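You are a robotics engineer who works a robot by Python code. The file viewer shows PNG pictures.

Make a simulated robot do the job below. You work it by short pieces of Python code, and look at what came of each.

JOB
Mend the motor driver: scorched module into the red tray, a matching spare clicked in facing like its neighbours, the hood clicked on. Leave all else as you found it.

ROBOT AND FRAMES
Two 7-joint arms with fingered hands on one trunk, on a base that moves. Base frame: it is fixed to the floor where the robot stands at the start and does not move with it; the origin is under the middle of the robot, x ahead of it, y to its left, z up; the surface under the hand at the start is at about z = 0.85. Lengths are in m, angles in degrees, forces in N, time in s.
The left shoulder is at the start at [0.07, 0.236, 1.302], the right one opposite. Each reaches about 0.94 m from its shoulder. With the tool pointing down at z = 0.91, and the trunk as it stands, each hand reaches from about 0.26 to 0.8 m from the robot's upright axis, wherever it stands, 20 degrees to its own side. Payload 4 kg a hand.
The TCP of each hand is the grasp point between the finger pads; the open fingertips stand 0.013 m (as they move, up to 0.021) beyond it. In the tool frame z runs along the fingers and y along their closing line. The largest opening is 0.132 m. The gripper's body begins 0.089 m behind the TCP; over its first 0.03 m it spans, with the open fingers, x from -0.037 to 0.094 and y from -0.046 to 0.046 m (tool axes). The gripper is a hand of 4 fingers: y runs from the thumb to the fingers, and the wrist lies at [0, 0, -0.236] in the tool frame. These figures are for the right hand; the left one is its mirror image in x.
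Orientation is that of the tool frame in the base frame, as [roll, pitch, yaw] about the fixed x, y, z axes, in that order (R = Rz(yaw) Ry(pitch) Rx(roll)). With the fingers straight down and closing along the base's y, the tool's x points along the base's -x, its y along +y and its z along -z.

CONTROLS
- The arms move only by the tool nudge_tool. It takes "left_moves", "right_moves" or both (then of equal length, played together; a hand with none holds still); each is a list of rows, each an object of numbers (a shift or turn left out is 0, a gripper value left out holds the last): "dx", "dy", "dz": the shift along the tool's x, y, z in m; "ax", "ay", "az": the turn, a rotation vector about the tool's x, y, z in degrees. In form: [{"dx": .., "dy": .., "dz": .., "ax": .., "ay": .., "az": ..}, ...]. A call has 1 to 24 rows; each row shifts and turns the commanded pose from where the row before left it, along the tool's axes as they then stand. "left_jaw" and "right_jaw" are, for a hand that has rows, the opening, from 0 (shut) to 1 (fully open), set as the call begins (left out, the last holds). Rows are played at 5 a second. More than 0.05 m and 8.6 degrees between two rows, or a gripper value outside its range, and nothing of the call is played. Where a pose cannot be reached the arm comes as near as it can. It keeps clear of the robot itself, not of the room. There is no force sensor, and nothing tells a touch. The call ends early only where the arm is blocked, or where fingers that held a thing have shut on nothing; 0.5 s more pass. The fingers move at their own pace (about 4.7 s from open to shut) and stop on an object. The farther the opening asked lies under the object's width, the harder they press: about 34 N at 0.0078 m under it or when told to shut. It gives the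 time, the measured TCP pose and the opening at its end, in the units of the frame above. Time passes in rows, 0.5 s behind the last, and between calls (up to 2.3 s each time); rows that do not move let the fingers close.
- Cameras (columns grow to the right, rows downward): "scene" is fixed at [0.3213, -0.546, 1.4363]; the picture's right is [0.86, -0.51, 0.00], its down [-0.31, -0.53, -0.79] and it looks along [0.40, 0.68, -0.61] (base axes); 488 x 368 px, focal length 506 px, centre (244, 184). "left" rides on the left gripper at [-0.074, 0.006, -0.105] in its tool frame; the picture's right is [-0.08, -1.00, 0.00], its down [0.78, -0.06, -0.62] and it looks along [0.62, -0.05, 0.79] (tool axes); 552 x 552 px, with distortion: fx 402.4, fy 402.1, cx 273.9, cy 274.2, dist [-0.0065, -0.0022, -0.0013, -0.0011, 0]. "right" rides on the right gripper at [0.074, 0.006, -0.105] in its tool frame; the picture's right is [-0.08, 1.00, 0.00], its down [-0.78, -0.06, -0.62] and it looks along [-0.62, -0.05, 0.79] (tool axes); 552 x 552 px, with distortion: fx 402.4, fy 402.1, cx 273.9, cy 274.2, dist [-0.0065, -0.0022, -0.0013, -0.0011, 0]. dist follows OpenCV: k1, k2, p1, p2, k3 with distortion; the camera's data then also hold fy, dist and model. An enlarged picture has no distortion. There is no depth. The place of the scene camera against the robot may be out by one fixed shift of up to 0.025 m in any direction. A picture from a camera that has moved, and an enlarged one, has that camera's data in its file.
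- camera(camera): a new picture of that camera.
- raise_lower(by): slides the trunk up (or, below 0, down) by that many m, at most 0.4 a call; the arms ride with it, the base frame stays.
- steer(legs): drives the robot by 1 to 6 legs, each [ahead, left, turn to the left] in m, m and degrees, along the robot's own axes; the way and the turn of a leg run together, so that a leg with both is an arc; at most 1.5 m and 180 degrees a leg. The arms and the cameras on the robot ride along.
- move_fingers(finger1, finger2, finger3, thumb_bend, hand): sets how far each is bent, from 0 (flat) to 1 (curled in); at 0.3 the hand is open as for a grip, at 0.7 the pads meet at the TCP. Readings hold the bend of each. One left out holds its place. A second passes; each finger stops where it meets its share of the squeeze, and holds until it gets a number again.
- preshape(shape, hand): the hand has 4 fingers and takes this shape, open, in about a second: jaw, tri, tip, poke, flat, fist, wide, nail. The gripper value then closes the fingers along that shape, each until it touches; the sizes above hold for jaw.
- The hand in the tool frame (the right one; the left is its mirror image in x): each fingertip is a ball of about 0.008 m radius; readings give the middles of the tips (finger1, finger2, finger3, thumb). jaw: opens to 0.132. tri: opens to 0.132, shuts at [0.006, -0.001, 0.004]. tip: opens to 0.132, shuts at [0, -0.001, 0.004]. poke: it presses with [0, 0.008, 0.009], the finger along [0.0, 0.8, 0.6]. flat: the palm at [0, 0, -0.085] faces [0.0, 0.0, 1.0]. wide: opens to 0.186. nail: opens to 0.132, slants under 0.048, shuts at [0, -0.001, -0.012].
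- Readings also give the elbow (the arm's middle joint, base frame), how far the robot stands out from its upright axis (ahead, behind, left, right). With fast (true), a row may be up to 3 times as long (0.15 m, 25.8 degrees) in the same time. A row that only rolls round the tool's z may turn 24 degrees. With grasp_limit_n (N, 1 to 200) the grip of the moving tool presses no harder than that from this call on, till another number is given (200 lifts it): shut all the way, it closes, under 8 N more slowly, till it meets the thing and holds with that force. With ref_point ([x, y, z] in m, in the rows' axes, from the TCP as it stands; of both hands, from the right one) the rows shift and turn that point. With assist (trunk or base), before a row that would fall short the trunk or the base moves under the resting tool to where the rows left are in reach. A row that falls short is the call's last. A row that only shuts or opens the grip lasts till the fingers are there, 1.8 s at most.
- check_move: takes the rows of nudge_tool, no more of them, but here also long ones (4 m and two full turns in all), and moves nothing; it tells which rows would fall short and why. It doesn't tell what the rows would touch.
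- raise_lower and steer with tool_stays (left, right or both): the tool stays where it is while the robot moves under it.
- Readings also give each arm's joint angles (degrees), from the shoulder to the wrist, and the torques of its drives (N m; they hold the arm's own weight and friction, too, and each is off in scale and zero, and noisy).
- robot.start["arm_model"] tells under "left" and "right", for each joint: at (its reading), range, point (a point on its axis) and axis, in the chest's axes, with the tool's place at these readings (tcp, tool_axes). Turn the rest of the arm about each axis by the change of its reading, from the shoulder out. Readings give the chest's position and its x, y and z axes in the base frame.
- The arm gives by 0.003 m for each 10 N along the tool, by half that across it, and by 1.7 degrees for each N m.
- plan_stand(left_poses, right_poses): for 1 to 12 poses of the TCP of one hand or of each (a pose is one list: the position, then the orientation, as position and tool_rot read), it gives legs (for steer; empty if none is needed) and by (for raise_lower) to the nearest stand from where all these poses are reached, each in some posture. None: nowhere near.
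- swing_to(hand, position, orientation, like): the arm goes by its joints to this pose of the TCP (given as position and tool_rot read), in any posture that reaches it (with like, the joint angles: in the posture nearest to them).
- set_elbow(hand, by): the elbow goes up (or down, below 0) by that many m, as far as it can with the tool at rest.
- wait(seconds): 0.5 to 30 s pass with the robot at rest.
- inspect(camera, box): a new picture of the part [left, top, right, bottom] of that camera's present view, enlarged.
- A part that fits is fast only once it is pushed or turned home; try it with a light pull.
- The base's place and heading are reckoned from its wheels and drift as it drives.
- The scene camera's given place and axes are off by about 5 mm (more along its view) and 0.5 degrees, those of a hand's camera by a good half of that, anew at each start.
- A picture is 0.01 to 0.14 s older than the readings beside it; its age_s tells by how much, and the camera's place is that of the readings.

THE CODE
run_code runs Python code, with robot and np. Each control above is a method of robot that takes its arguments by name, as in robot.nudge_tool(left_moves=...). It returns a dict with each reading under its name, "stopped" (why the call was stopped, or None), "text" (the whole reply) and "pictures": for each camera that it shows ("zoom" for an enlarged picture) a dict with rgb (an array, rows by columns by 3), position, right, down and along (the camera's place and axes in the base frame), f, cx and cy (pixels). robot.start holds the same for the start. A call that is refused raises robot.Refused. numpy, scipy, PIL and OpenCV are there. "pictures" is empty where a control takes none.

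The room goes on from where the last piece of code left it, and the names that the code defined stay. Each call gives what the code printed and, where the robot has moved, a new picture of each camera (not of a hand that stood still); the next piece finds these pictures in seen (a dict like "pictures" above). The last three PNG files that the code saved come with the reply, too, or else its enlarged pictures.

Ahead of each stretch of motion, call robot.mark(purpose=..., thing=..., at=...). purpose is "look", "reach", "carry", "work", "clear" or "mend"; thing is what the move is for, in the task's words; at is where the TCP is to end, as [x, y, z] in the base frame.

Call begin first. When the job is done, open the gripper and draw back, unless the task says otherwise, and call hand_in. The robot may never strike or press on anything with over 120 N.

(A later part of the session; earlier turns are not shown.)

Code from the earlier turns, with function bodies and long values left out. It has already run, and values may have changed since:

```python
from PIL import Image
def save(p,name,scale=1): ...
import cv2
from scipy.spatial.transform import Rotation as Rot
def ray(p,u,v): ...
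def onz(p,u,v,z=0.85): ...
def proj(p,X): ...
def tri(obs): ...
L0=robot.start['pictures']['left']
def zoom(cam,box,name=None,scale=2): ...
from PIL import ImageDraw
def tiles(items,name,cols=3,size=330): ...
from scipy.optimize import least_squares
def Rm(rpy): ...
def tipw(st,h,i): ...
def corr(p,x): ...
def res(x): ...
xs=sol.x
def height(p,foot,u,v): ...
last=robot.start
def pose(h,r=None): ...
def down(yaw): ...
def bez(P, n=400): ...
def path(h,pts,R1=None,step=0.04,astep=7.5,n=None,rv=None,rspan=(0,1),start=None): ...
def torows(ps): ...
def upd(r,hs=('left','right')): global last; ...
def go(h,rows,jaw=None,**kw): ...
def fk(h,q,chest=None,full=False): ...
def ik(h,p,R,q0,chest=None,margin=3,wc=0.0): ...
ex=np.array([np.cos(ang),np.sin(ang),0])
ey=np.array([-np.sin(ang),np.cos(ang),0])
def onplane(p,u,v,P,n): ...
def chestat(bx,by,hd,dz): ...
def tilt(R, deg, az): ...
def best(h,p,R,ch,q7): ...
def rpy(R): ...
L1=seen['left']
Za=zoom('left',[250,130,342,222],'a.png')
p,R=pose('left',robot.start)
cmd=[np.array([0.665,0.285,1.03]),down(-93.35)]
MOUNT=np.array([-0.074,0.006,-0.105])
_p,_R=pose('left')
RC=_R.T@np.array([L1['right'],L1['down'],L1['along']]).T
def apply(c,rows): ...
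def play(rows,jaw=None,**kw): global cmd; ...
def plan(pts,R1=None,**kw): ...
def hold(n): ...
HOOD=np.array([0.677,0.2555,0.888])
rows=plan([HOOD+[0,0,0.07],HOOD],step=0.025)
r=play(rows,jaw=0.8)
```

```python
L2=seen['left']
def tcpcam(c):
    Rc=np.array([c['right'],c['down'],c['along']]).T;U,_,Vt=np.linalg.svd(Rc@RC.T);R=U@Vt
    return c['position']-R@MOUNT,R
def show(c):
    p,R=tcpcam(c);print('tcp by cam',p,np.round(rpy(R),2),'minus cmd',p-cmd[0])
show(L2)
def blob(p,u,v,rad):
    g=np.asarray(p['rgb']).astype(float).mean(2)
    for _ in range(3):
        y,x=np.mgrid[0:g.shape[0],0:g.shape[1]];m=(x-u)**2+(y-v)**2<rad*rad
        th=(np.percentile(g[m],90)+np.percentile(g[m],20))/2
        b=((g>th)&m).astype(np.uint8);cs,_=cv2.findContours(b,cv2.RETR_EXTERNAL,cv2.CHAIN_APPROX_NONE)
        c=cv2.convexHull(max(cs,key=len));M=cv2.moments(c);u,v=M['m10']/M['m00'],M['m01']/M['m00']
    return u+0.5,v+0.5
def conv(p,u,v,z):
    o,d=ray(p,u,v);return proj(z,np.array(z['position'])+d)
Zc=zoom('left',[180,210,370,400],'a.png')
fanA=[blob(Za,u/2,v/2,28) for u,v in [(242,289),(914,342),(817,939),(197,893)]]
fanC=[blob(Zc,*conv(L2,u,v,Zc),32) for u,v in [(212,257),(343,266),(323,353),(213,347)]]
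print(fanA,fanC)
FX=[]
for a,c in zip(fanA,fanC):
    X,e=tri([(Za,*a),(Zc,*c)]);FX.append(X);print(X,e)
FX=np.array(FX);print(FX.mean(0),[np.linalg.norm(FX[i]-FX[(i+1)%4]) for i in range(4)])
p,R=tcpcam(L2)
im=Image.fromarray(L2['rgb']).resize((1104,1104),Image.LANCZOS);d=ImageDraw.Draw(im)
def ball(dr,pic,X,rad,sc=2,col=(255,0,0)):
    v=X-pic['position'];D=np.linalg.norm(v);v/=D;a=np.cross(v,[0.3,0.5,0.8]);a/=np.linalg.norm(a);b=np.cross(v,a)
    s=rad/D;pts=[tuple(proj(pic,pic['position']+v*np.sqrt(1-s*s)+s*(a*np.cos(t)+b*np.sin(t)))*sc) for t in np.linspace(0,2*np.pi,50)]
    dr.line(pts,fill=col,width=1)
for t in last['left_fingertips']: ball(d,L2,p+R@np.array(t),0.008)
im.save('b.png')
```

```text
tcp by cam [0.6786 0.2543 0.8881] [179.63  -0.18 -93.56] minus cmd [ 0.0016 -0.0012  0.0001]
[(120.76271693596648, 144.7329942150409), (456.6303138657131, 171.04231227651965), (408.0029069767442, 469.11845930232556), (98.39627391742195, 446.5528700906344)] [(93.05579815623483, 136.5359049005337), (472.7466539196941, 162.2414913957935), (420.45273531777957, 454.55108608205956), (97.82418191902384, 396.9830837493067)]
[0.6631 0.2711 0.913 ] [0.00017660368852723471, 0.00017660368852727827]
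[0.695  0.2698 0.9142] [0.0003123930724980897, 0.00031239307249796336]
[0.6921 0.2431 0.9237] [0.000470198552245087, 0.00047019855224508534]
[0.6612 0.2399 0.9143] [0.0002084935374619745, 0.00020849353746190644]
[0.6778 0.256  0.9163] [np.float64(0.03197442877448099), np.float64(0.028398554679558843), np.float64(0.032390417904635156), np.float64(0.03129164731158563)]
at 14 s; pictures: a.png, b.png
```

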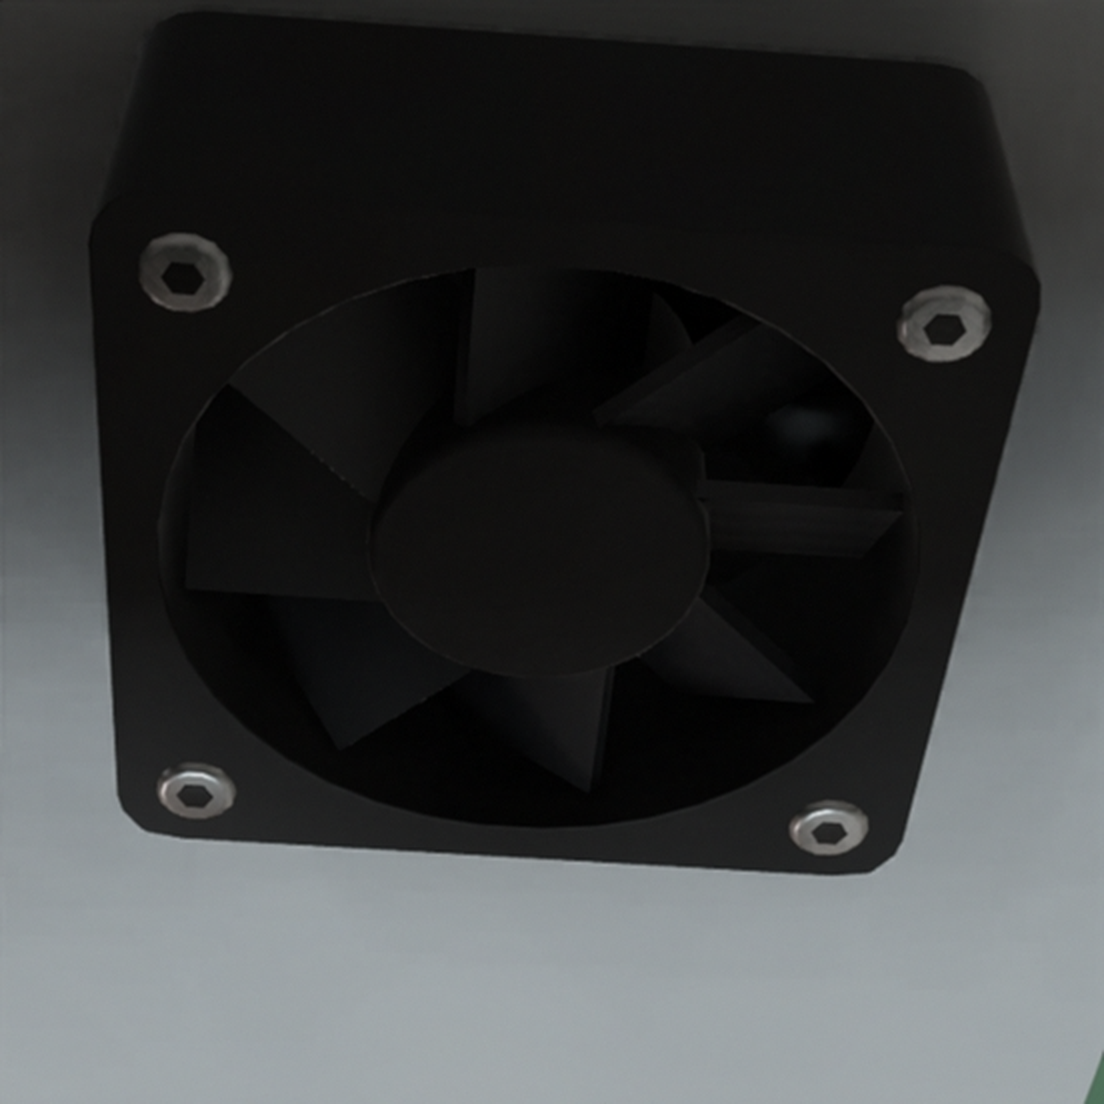

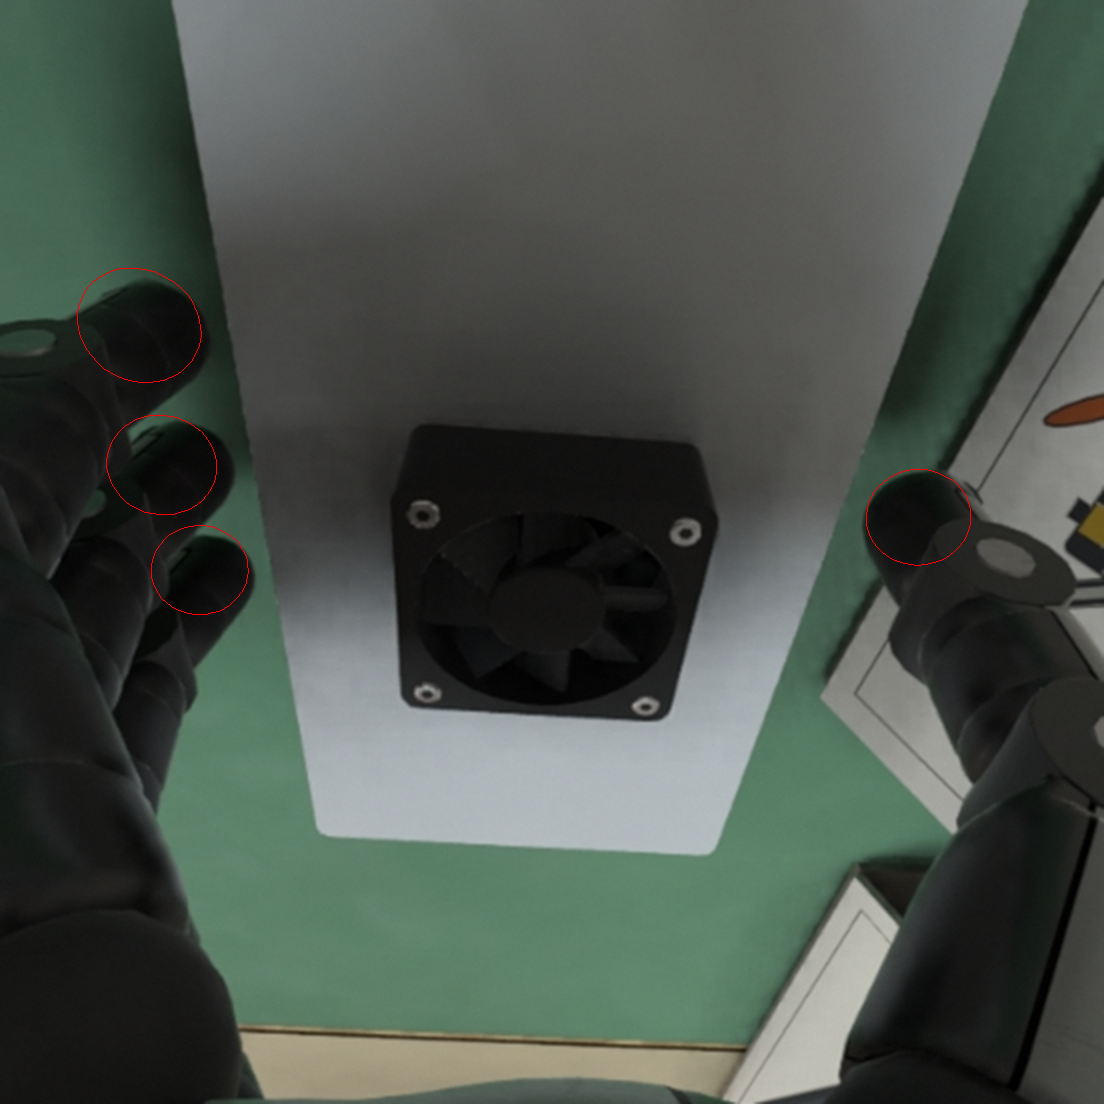

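```python
def toolcam(p):
    q=dict(p);q['position']=MOUNT.copy();q['right'],q['down'],q['along']=RC.T;return q
RD=np.diag([1.,-1,-1])
def pnp(obs,X0,yaw0=0,flat=False,quiet=False):
    # obs: (pic,u,v,model point); model frame z up; result in tool frame
    def Tm(x): return Rot.from_rotvec(np.radians([0,0,x[5]] if flat else x[3:6])).as_matrix()@Rot.from_euler('z',yaw0,degrees=True).as_matrix()@RD
    def f(x): return np.concatenate([(proj(toolcam(p),x[:3]/1000+Tm(x)@np.array(M))-[u,v])*402/p['f'] for p,u,v,M in obs]+[x[3:5]*1e-4])
    s=least_squares(f,np.r_[np.array(X0)*1000,0,0,0.]);
    if not quiet: print('pose mm',s.x[:3].round(2),'rot',s.x[3:].round(2),'rms px',np.sqrt(np.mean(s.fun**2)).round(2))
    return s.x[:3]/1000,Tm(s.x)
FAN=[(-0.016,-0.016,0),(-0.016,0.016,0),(0.016,0.016,0),(0.016,-0.016,0)]
pnp([(Za,u/2,v/2,M) for (u,v),M in zip([(242,289),(914,342),(817,939),(197,893)],FAN)],[0,0,0.1],flat=True)
for fl in(True,False): pnp([(Zc,u/2,v/2,M) for (u,v),M in zip([(183,277),(945,328),(829,832),(196,795)],FAN)],[0,0,-0.03],flat=fl)
print(tcpcam(L1)[0]-tcpcam(L2)[0])
r=play(hold(3),jaw=0.5)
print(r['left_fingertips'],r['left_bend'])
Zd=zoom('left',[180,210,370,400],'a.png');show(Zd)
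```

```text
pose mm [ 28.62 -14.94 116.14] rot [0.   0.   0.05] rms px 0.06
pose mm [ -0.35   0.45 -26.27] rot [0.   0.   0.07] rms px 0.2
pose mm [ -0.34   0.46 -26.26] rot [ 0.55 -0.03 -0.12] rms px 0.06
[-0.0132  0.0296  0.1412]
stopped: None clock 15.8 base [0.1009, 0.1021, -0.1] chest [0.1034, 0.099, 1.3001]
left [0.6751, 0.2539, 0.8864] [179.6, 0.0, -93.4] open 0.0765 q [98.0, 22.1, -122.7, 84.3, -61.2, 10.4, -30.8] tau [24.59, -0.08, 7.73, -3.22, 0.62, -0.88, 0.18] elbow [0.5009, 0.4426, 1.3304]
   cmd [0.677  0.2555 0.888 ] [-180.      0.    -93.35]
[[-0.0229, 0.047, 0.0053], [-0.0002, 0.0473, 0.0053], [0.0231, 0.0464, 0.0055], [-0.001, -0.0481, 0.0038]] [0.47, 0.47, 0.47, 0.47]
tcp by cam [0.6766 0.2539 0.8878] [179.49  -0.15 -93.49] minus cmd [-0.0004 -0.0016 -0.0002]
at 16 s; pictures: scene, left, a.png
```

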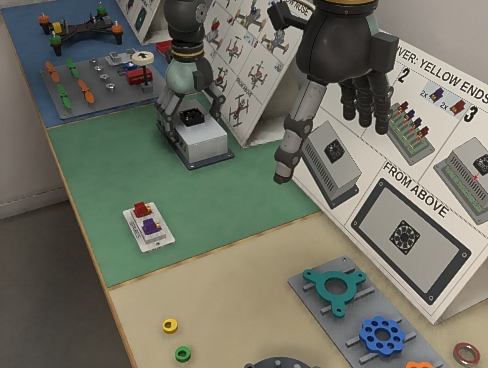

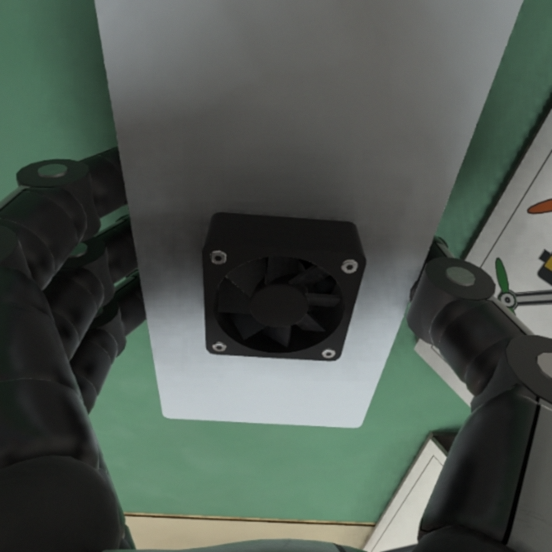

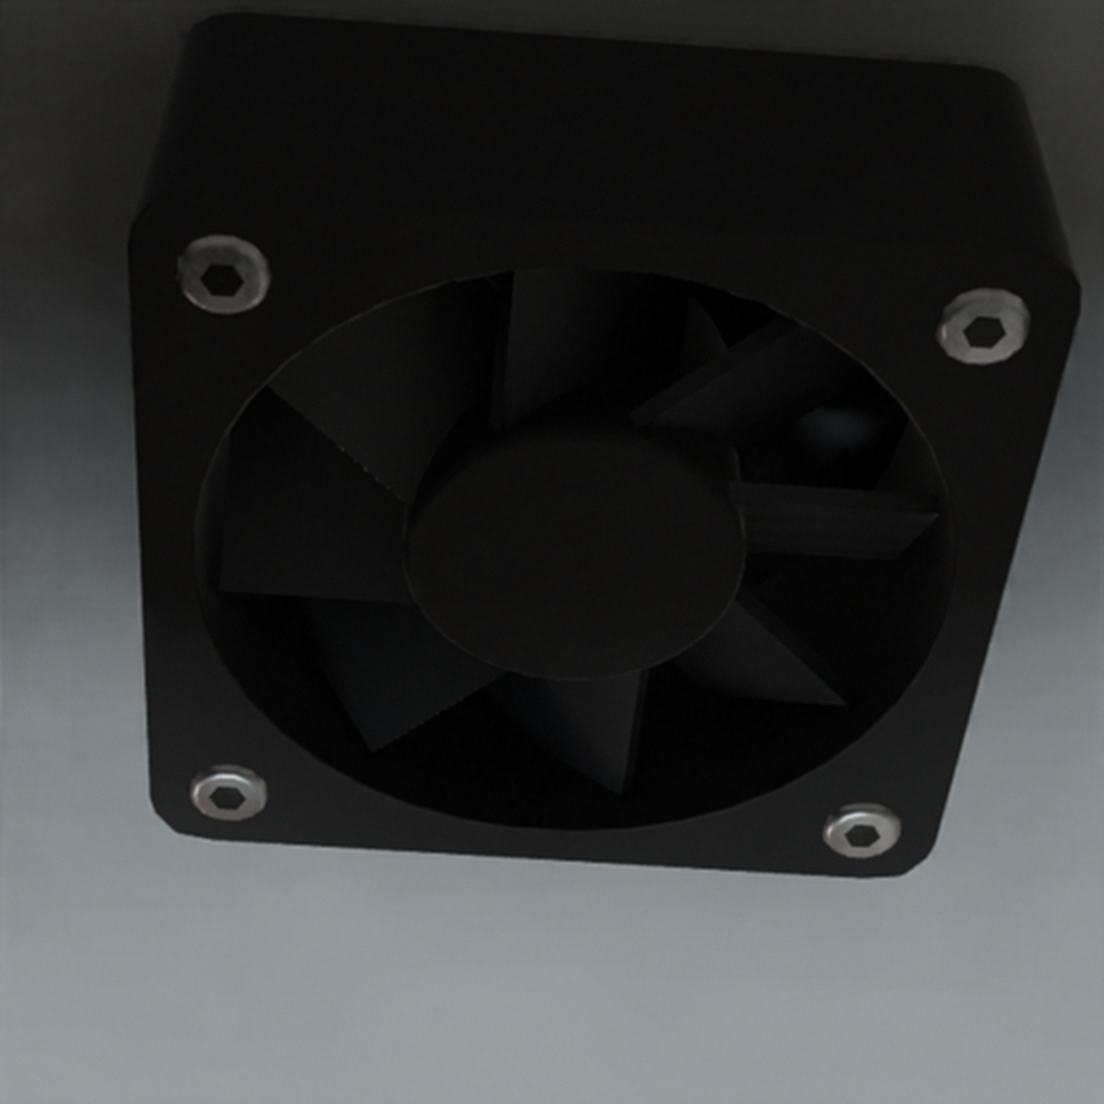

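```python
H_seated=pnp([(Zd,u/2,v/2,M) for (u,v),M in zip([(222,279),(984,331),(862,835),(228,797)],FAN)],[0,0,-0.03])
P_seated=dict(last);Zs_seated=zoom('scene',[150,92,245,175])
def steps(ds):
    return [dict(zip(('dx','dy','dz'),[round(float(v),6) for v in cmd[1].T@np.array(d,float)])) for d in ds]
robot.mark(purpose='work',thing='hood',at=[0.676,0.2555,0.948])
r=play(steps([[-0.001,0,0.003],[0,0,0.004],[0,0,0.004],[0,0,0.005],[0,0,0.006],[0,0,0.008],[0,0,0.01],[0,0,0.012],[0,0,0.008]]))
Ze=zoom('left',[180,210,370,400],'a.png');show(Ze);zoom('scene',[150,92,245,175],'b.png')
```

```text
pose mm [ -0.46  -1.16 -26.42] rot [ 0.68 -0.02 -0.12] rms px 0.02
stopped: None clock 18.0 base [0.1009, 0.1021, -0.1] chest [0.1032, 0.0988, 1.3009]
left [0.6756, 0.2558, 0.9473] [179.7, -0.1, -93.4] open 0.0762 q [104.0, 24.1, -119.9, 88.3, -66.3, 13.6, -29.9] tau [23.76, -0.74, 8.01, -2.26, 0.0, 0.03, 0.16] elbow [0.4895, 0.4529, 1.364]
   cmd [0.676  0.2555 0.948 ] [-180.      0.    -93.35]
tcp by cam [0.6768 0.2556 0.9482] [179.67  -0.14 -93.53] minus cmd [0.0008 0.0001 0.0002]
at 18 s; pictures: scene, left, a.png, b.png
```

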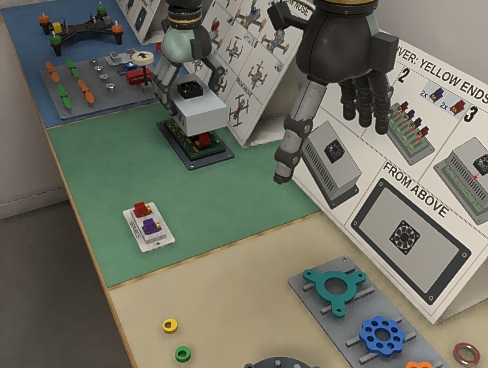

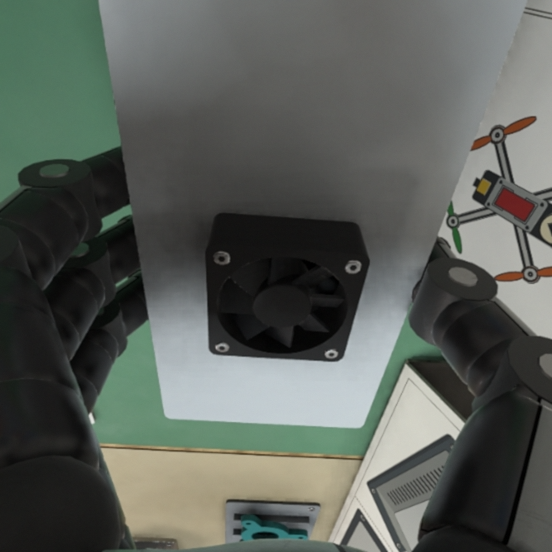

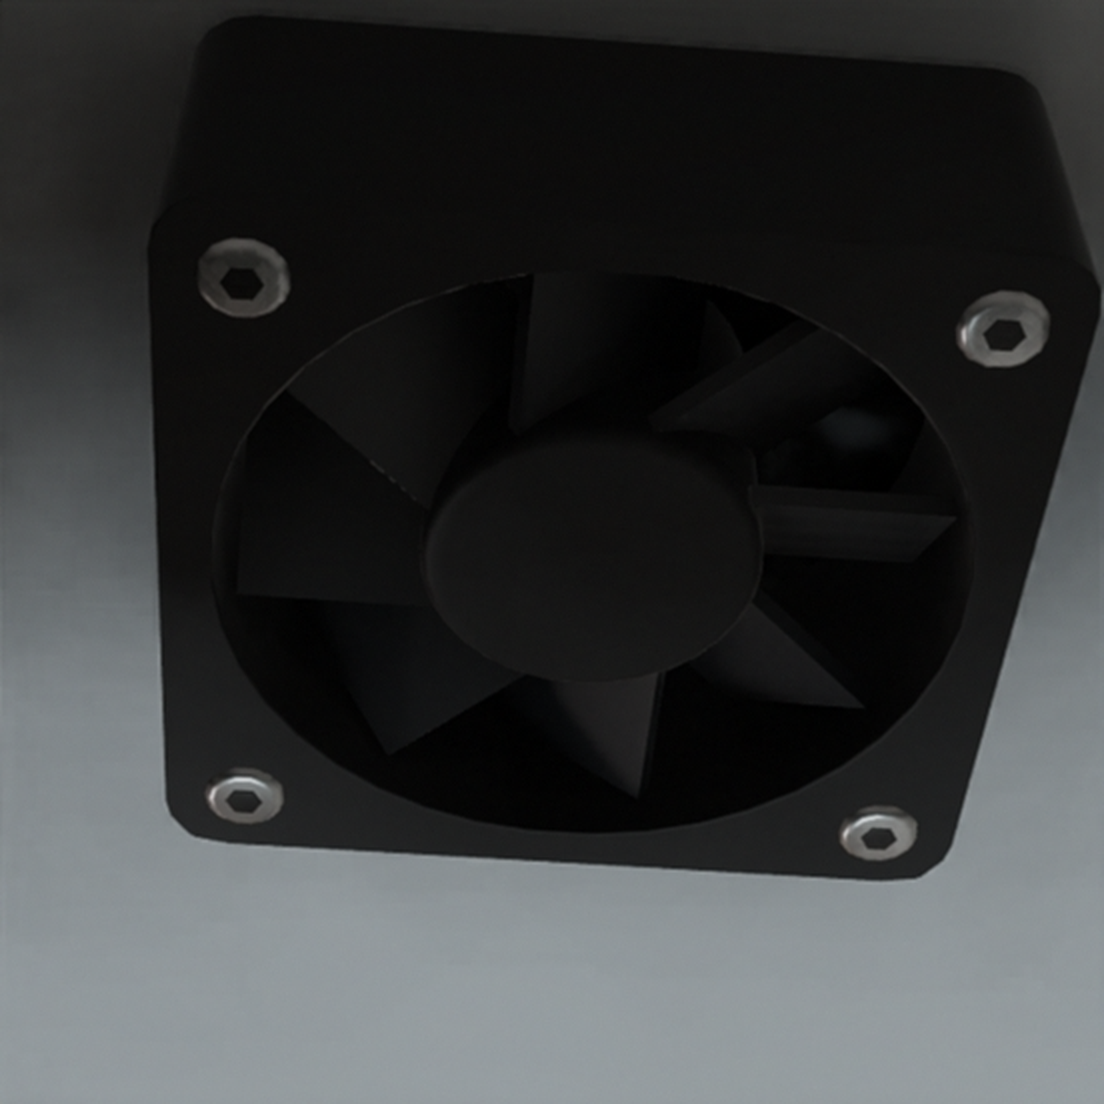

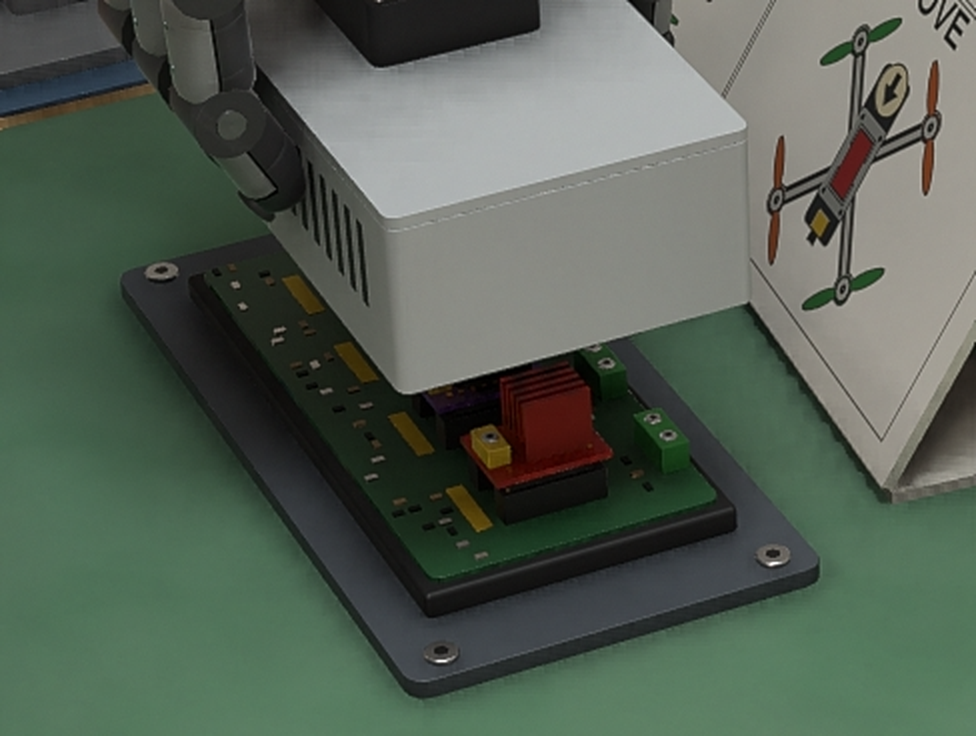

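```python
H_free=pnp([(Ze,u/2,v/2,M) for (u,v),M in zip([(241,283),(1004,334),(879,838),(243,801)],FAN)],[0,0,-0.03])
PARK=np.array([0.52,0.31,0.8835])
rows=plan([[0.62,0.275,0.955],[0.52,0.31,0.95],PARK+[0,0,0.006]],step=0.035)+steps([[0,0,-0.004],[0,0,-0.002]])
print(len(rows),robot.check_move(left_moves=rows)['text'])
robot.mark(purpose='carry',thing='hood',at=list(PARK))
r=play(rows)
Zf2=zoom('left',[180,210,370,400],'a.png');show(Zf2);Zboard=zoom('scene',[152,102,240,172],'b.png')
```

```text
pose mm [ -0.55  -1.97 -26.69] rot [ 0.54 -0.06 -0.11] rms px 0.02
11 every row is in reach
left fingertips at the last pose, as now bent (base frame): [[0.476, 0.336, 0.878], [0.474, 0.313, 0.878], [0.473, 0.29, 0.878], [0.568, 0.307, 0.88]]
stopped: None clock 20.7 base [0.1009, 0.1021, -0.1] chest [0.1029, 0.1006, 1.3022]
left [0.5214, 0.3104, 0.882] [179.7, -0.1, -93.4] open 0.0761 q [100.1, 41.7, -124.5, 119.9, -62.0, -6.6, -19.3] tau [17.89, -0.38, 6.86, 0.56, 0.13, -0.15, 0.18] elbow [0.4431, 0.549, 1.33]
   cmd [0.52   0.31   0.8835] [-180.      0.    -93.35]
tcp by cam [0.5214 0.3101 0.8829] [179.63  -0.07 -93.53] minus cmd [ 0.0014  0.0001 -0.0006]
at 21 s; pictures: scene, left, a.png, b.png
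```

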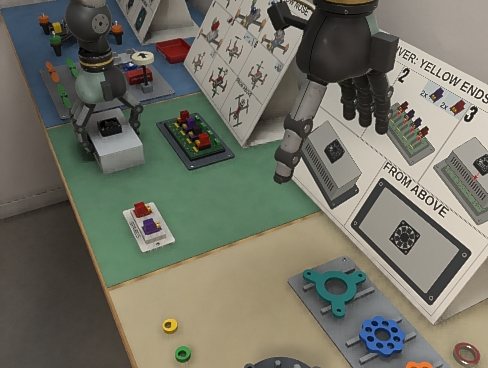

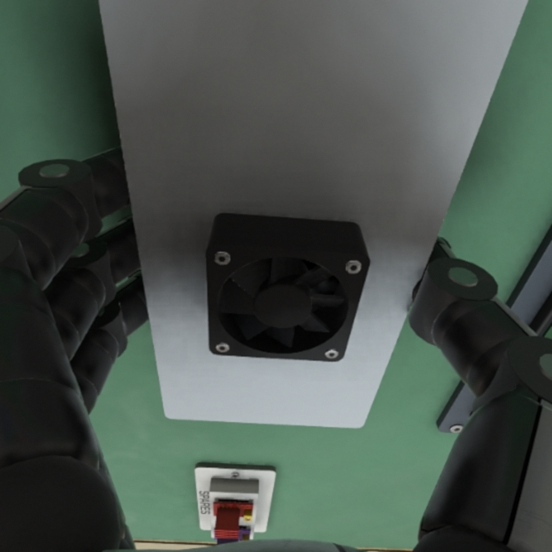

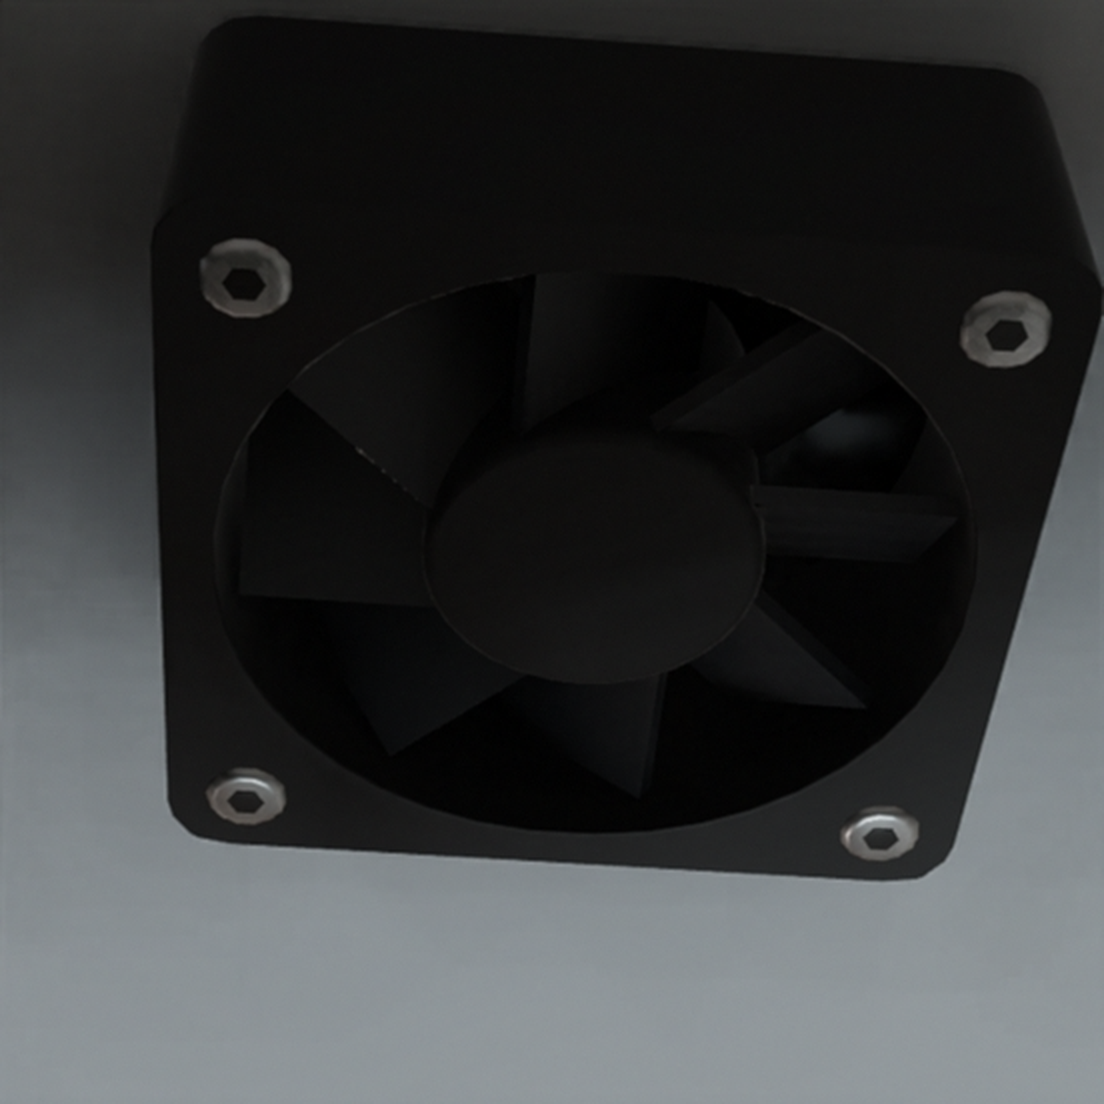

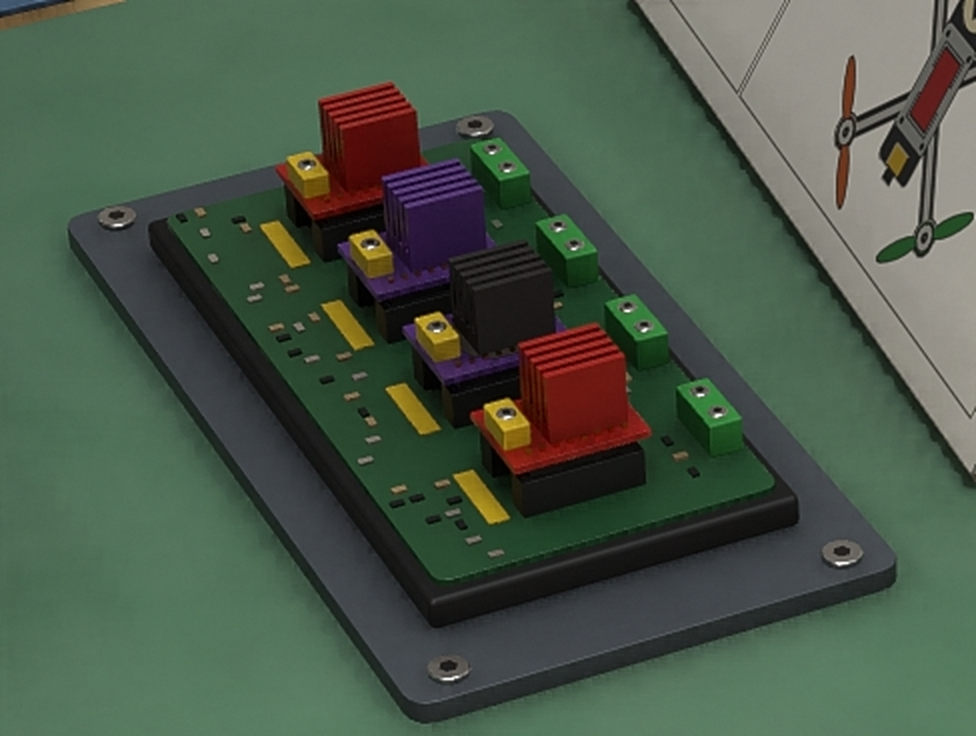

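```python
B=corr(Zboard,xs)
sc=np.array([onz(B,u/2,v/2,0.8575) for u,v in [(449,666),(842,551),(475,124),(117,215)]]);O=sc.mean(0);print(sc,O)
def loc(X): d=X-O;return np.array([d@ex,d@ey,X[2]])*1000
print([loc(s) for s in sc])
f=onz(B,436/2,630/2,0.856);t=height(B,f,434/2,600/2);print('plinth',loc(f),loc(t),loc(onz(B,801/2,521/2,0.856)))
zb=t[2]+0.0016
f=onz(B,526/2,519/2,zb);t=height(B,f,523/2,484/2);print('socket',loc(f),loc(t),loc(onz(B,646/2,483/2,zb)))
for zp in (0.875,0.876,0.877):
    print(zp,[loc(onz(B,u/2,v/2,zp)).round(1) for u,v in [(511,470),(650,430),(471,412)]])
    f=onz(B,553/2,443/2,zp);t=height(B,f,547/2,378/2);print(' sink',loc(f),loc(t),[loc(onz(B,u/2,v/2,t[2])).round(1) for u,v in [(625,357),(518,343),(597,322),(474,291),(551,270),(449,259),(525,240),(406,206),(343,126)]])
Zh=zoom('scene',[65,90,160,180],'a.png');Zsp2=zoom('left',[188,458,282,552],'b.png');zoom('scene',[262,70,400,190],'c.png')
```

```text
[[0.6291 0.1675 0.8575]
 [0.7087 0.1627 0.8575]
 [0.7191 0.3403 0.8575]
 [0.6395 0.3451 0.8575]] [0.6741 0.2539 0.8575]
[array([-39.86  , -88.9043, 857.5   ]), array([ 39.8549, -89.0319, 857.5   ]), array([ 39.8903,  88.9136, 857.5   ]), array([-39.8852,  89.0226, 857.5   ])]
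plinth [-36.9443 -75.3667 856.    ] [-36.8484 -75.4009 862.7823] [ 38.2041 -74.5081 856.    ]
socket [-12.2796 -61.2018 864.3823] [-12.3671 -61.1683 872.2924] [ 12.6011 -60.6366 864.3823]
0.875 [array([-14. , -59.6, 875. ]), array([ 14.5, -59.3, 875. ]), array([-13., -38., 875.])]
 sink [ -3.4109 -54.9184 875.    ] [ -3.6972 -54.8069 889.498 ] [array([ 12.1, -54.9, 889.5]), array([ -3.7, -41.2, 889.5]), array([ 12.4, -41.4, 889.5]), array([ -4. , -20.5, 889.5]), array([ 12. , -20.3, 889.5]), array([ -3.8,  -7.6, 889.5]), array([ 11.9,  -8. , 889.5]), array([ -3.7,  14.4, 889.5]), array([ -3.2,  48.7, 889.5])]
0.876 [array([-14.5, -61. , 876. ]), array([ 14. , -60.7, 876. ]), array([-13.5, -39.5, 876. ])]
 sink [ -3.9595 -56.3249 876.    ] [ -4.2453 -56.2135 890.4718] [array([ 11.5, -56.4, 890.5]), array([ -4.3, -42.7, 890.5]), array([ 11.8, -42.8, 890.5]), array([ -4.5, -21.9, 890.5]), array([ 11.5, -21.8, 890.5]), array([ -4.3,  -9.1, 890.5]), array([ 11.3,  -9.5, 890.5]), array([ -4.2,  12.9, 890.5]), array([ -3.8,  47.1, 890.5])]
0.877 [array([-15. , -62.4, 877. ]), array([ 13.4, -62.1, 877. ]), array([-14. , -40.9, 877. ])]
 sink [ -4.5082 -57.7313 877.    ] [ -4.7934 -57.6202 891.4456] [array([ 10.9, -57.8, 891.4]), array([ -4.8, -44.1, 891.4]), array([ 11.2, -44.2, 891.4]), array([ -5.1, -23.4, 891.4]), array([ 10.9, -23.3, 891.4]), array([ -4.9, -10.6, 891.4]), array([ 10.8, -10.9, 891.4]), array([ -4.8,  11.3, 891.4]), array([ -4.3,  45.5, 891.4])]
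at 21 s; pictures: a.png, b.png, c.png
```

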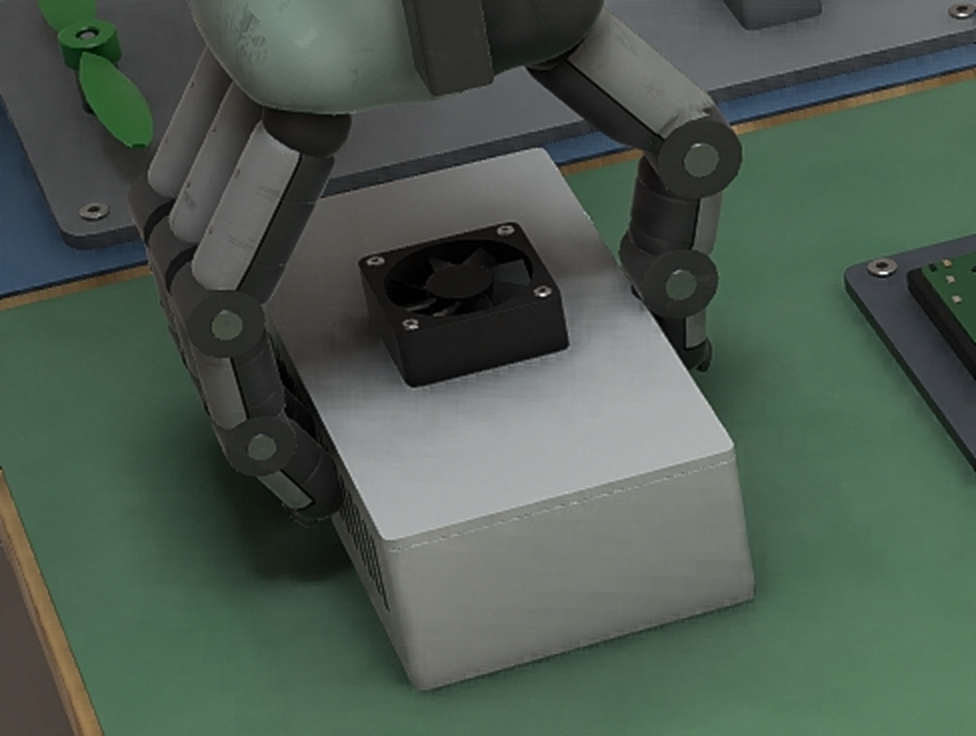

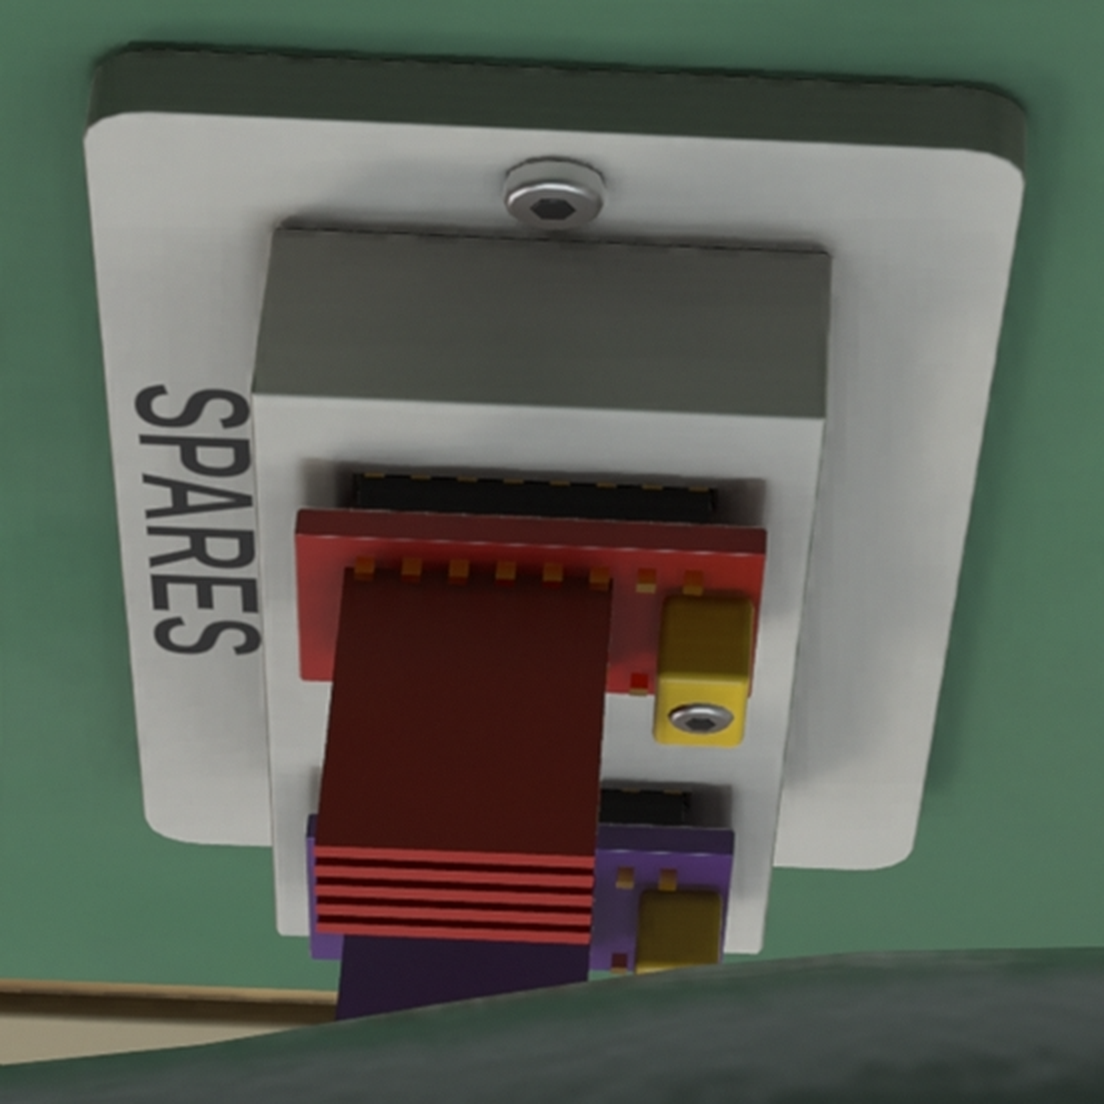

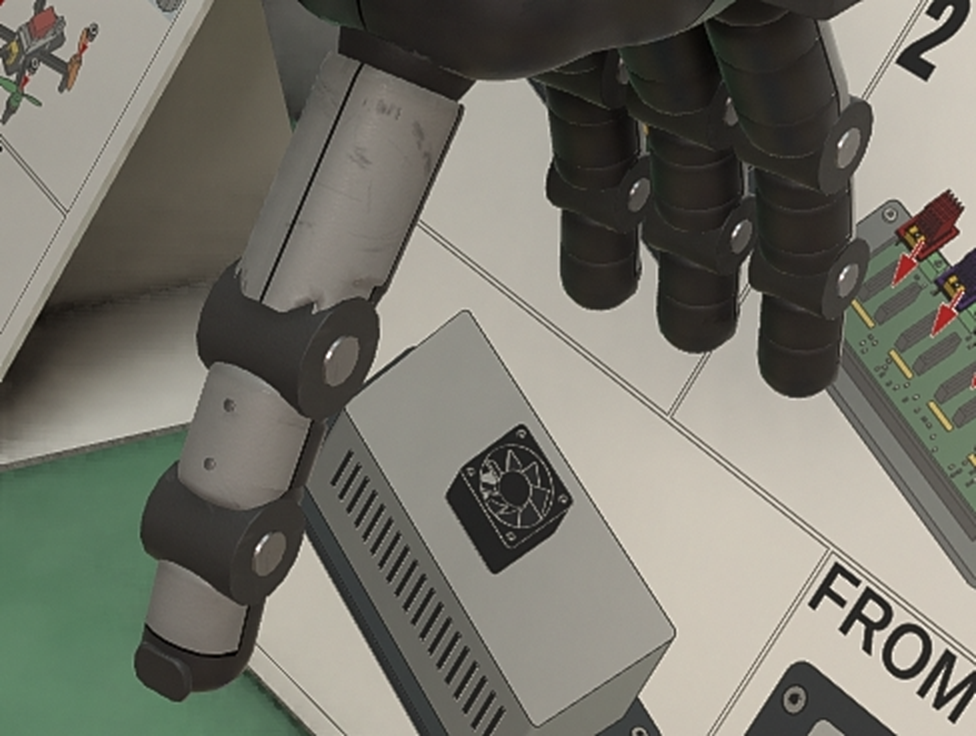

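```python
TC=toolcam(L1)
for nm,(u,v),x,tip in [('th open',(530,278.5),-0.0095,(-0.076,0.004)),('th .105',(502.5,278),-0.0095,(-0.0619,0.004)),('th .076',(460,276),-0.0095,(-0.048,0.0038)),('f .105',(10,171.5),-0.0325,(0.061,0.006)),('f .076',(52,171),-0.0325,(0.047,0.0053))]:
    X=onplane(TC,u,v,np.array([x,0,0]),np.array([1.,0,0]));d=np.array(tip)-X[1:];print(nm,X,'len',np.linalg.norm(d).round(4),'slant',np.degrees(np.arctan2(d[0],d[1])).round(1))
p,R=tcpcam(Zf2);Hc=corr(Zh,xs)
fs=np.mean([onz(Hc,u/2,v/2,0.911) for u,v in [(376,261),(506,230),(543,291),(410,324)]],0);print(fs,p)
off=fs-(p+R@H_free[0]);print(off)
for nm,(u,v),x in [('thPIP',(702,160),0.0105),('thDIP',(681,284),0.0095),('f3PIP',(227,326),0.033),('f3DIP',(262,446),0.032),('thnail',(708,368),0.004),('f3nail a',(289,512),0.027),('f3nail b',(308,526),0.027)]:
    X=onplane(Hc,u/2,v/2,p+off+R@np.array([x,0,0]),R[:,0]);print(nm,R.T@(X-p-off))
for nm,(u,v),(u2,v2),z in [('term',(715,457),(711,424),0.8644),('trim',(503,451),(500,429),0.8765)]:
    f=onz(B,u/2,v/2,z);print(nm,loc(f),loc(height(B,f,u2/2,v2/2)))
```

```text
th open [-0.0095 -0.0714 -0.0172] len 0.0217 slant -12.3
th .105 [-0.0095 -0.0631 -0.0177] len 0.0218 slant 3.1
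th .076 [-0.0095 -0.0508 -0.018 ] len 0.022 slant 7.2
f .105 [-0.0325  0.0614 -0.0207] len 0.0267 slant -0.8
f .076 [-0.0325  0.053  -0.019 ] len 0.025 slant -13.9
[0.5203 0.308  0.911 ] [0.5214 0.3101 0.8829]
[-0.0033 -0.0026  0.0015]
thPIP [ 0.0105 -0.0616 -0.0486]
thDIP [ 0.0095 -0.0524 -0.0161]
f3PIP [ 0.033   0.0566 -0.0477]
f3DIP [ 0.032   0.0549 -0.0143]
thnail [ 0.004  -0.0572  0.0126]
f3nail a [0.027  0.0518 0.0082]
f3nail b [0.027  0.0482 0.0133]
term [ 27.8653 -58.6904 864.4   ] [ 27.4244 -58.5001 871.9313]
trim [-13.5866 -55.18   876.5   ] [-13.8248 -55.0902 881.4312]
at 21 s; pictures: none, as the robot has not moved
```

```python
robot.mark(purpose='clear',thing='hood',at=[0.52,0.31,0.95])
r=upd(robot.preshape(shape='tip',hand='left'),('left',));print(r['left_fingertips'])
Zpark=zoom('left',[180,210,370,400],'c.png');show(Zpark);cmd_park=[cmd[0].copy(),cmd[1].copy()]
OL=np.array([0.6766,0.2559,0]);M2=OL-0.017*ey
HOV=M2+0.002*ex+[0,0,0.925]
rows=plan([[0.52,0.31,0.985],[0.60,0.275,0.985],HOV+[0,0,0.045],HOV],down(-3.35),n=19,rspan=(0.2,0.92))
print(max(abs(r['az']) for r in rows),robot.check_move(left_moves=rows)['text'])
```

```text
stopped: None clock 21.6 base [0.1009, 0.1021, -0.1] chest [0.1027, 0.1006, 1.3022]
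left [0.5217, 0.3108, 0.8822] [179.7, -0.1, -93.4] open 0.1253 q [100.1, 41.7, -124.5, 119.8, -62.0, -6.5, -19.4] tau [16.86, -0.83, 6.96, 1.01, 0.12, -0.15, 0.21] elbow [0.4445, 0.5461, 1.3341]
[[-0.0226, 0.096, -0.007], [-0.0001, 0.0715, 0.0064], [0.0225, 0.096, -0.0065], [-0.0001, -0.0714, 0.0048]]
tcp by cam [0.5218 0.3105 0.883 ] [179.64  -0.06 -93.53] minus cmd [ 0.0018  0.0005 -0.0005]
7.352941 every row is in reach
left fingertips at the last pose, as now bent (base frame): [[0.649, 0.141, 0.934], [0.674, 0.166, 0.92], [0.695, 0.139, 0.934], [0.682, 0.312, 0.92]]
at 22 s; pictures: scene, left, c.png
```

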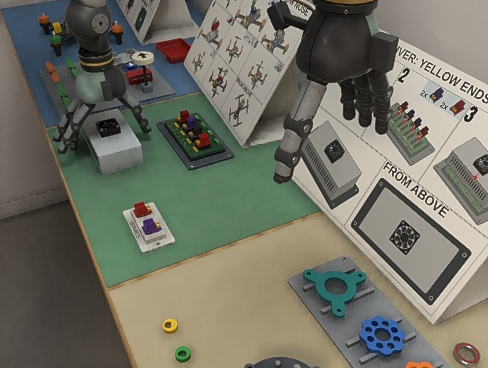

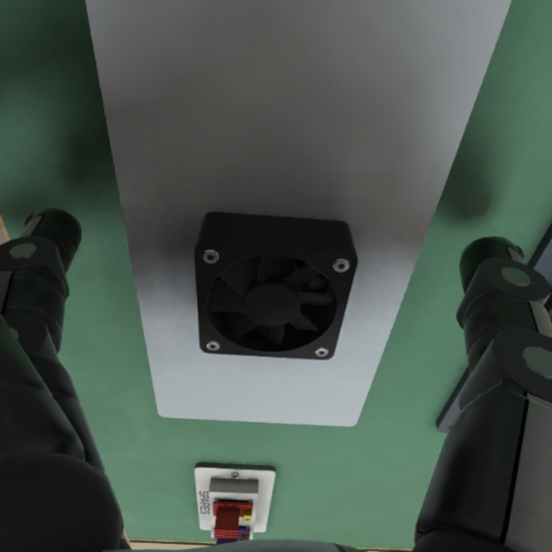

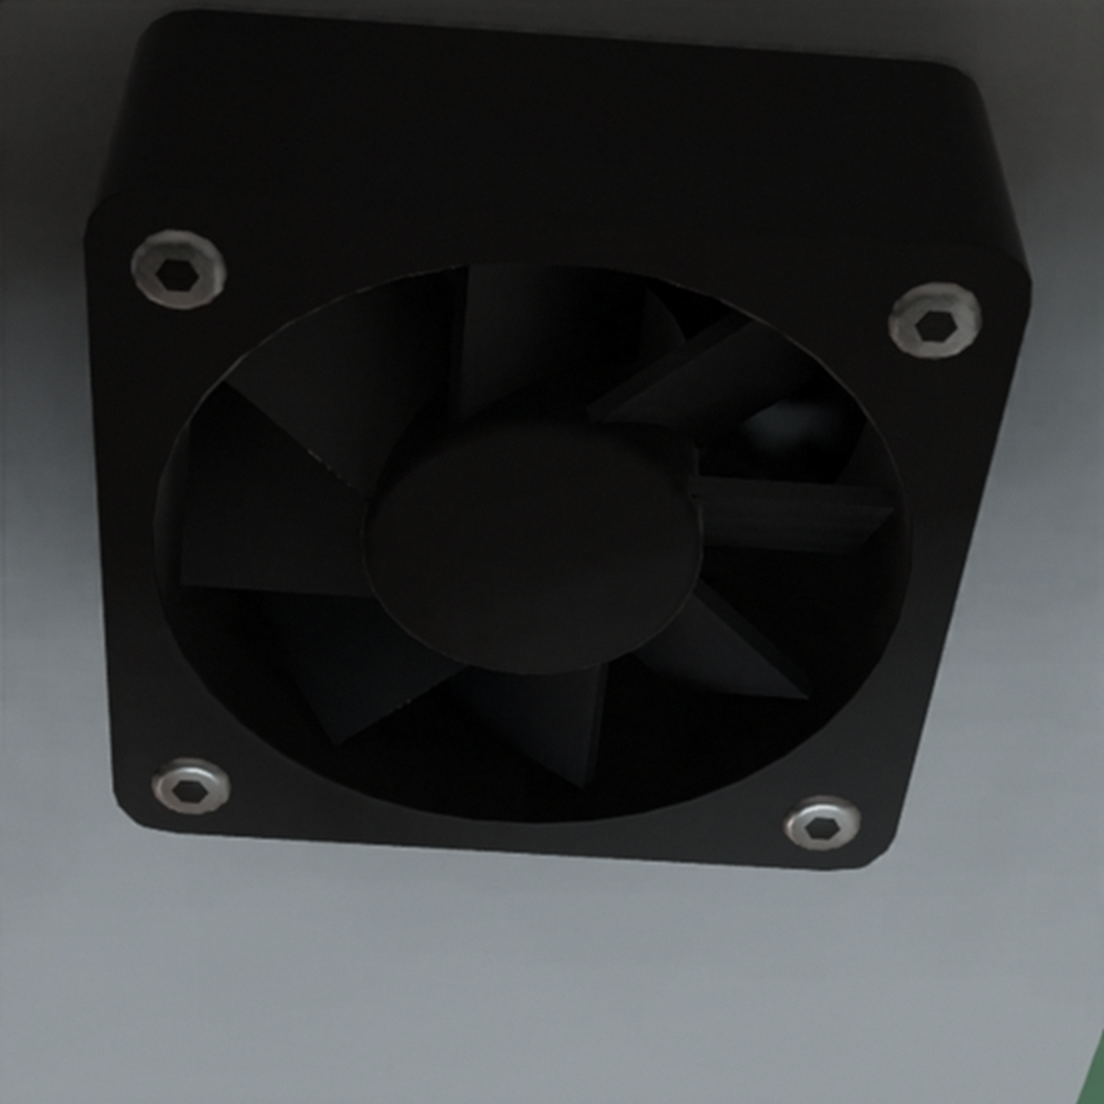

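```python
H_park=pnp([(Zpark,u/2,v/2,M) for (u,v),M in zip([(177,274),(936,325),(823,828),(190,790)],FAN)],[0,0,-0.03])
robot.mark(purpose='reach',thing='scorched module',at=list(M2+[0.002,0,0.89]))
r=play(rows,jaw=0.13);print(r['left_fingertips'],r['left_bend'])
L3=seen['left'] if False else robot.camera(camera='left')['pictures']['left'];show(L3)
def overlay(pic,name,sc=2,extra=None):
    im=Image.fromarray(pic['rgb']).resize((pic['rgb'].shape[1]*sc,pic['rgb'].shape[0]*sc),Image.LANCZOS);d=ImageDraw.Draw(im)
    for t in last['left_fingertips']: ball(d,toolcam(pic),np.array(t),0.008,sc)
    im.save(name)
overlay(L3,'a.png');Z3=zoom('left',[190,120,370,300],'b.png');Zs5=zoom('scene',[150,75,245,160],'c.png')
```

```text
pose mm [ -0.25   0.77 -25.93] rot [ 0.64 -0.09 -0.13] rms px 0.03
stopped: None clock 26.0 base [0.1009, 0.1021, -0.1] chest [0.1032, 0.0989, 1.3005]
left [0.677, 0.2364, 0.9252] [179.9, 0.3, -3.2] open 0.0169 q [98.9, 22.1, -116.2, 84.8, -68.0, 10.3, 59.5] tau [23.36, 0.33, 7.39, -1.06, 0.23, -0.13, 0.22] elbow [0.5004, 0.4402, 1.3379]
   cmd [0.6776 0.2388 0.925 ] [180.     0.    -3.35]
[[-0.0226, 0.096, -0.007], [0.0002, 0.0155, 0.0053], [0.0225, 0.096, -0.0065], [-0.0002, -0.0186, 0.0042]] [0.06, 0.65, 0.06, 0.65]
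tcp by cam [0.6789 0.2367 0.9255] [-179.94    0.16   -3.31] minus cmd [ 0.0013 -0.0022  0.0005]
at 26 s; pictures: scene, left, a.png, b.png, c.png
```

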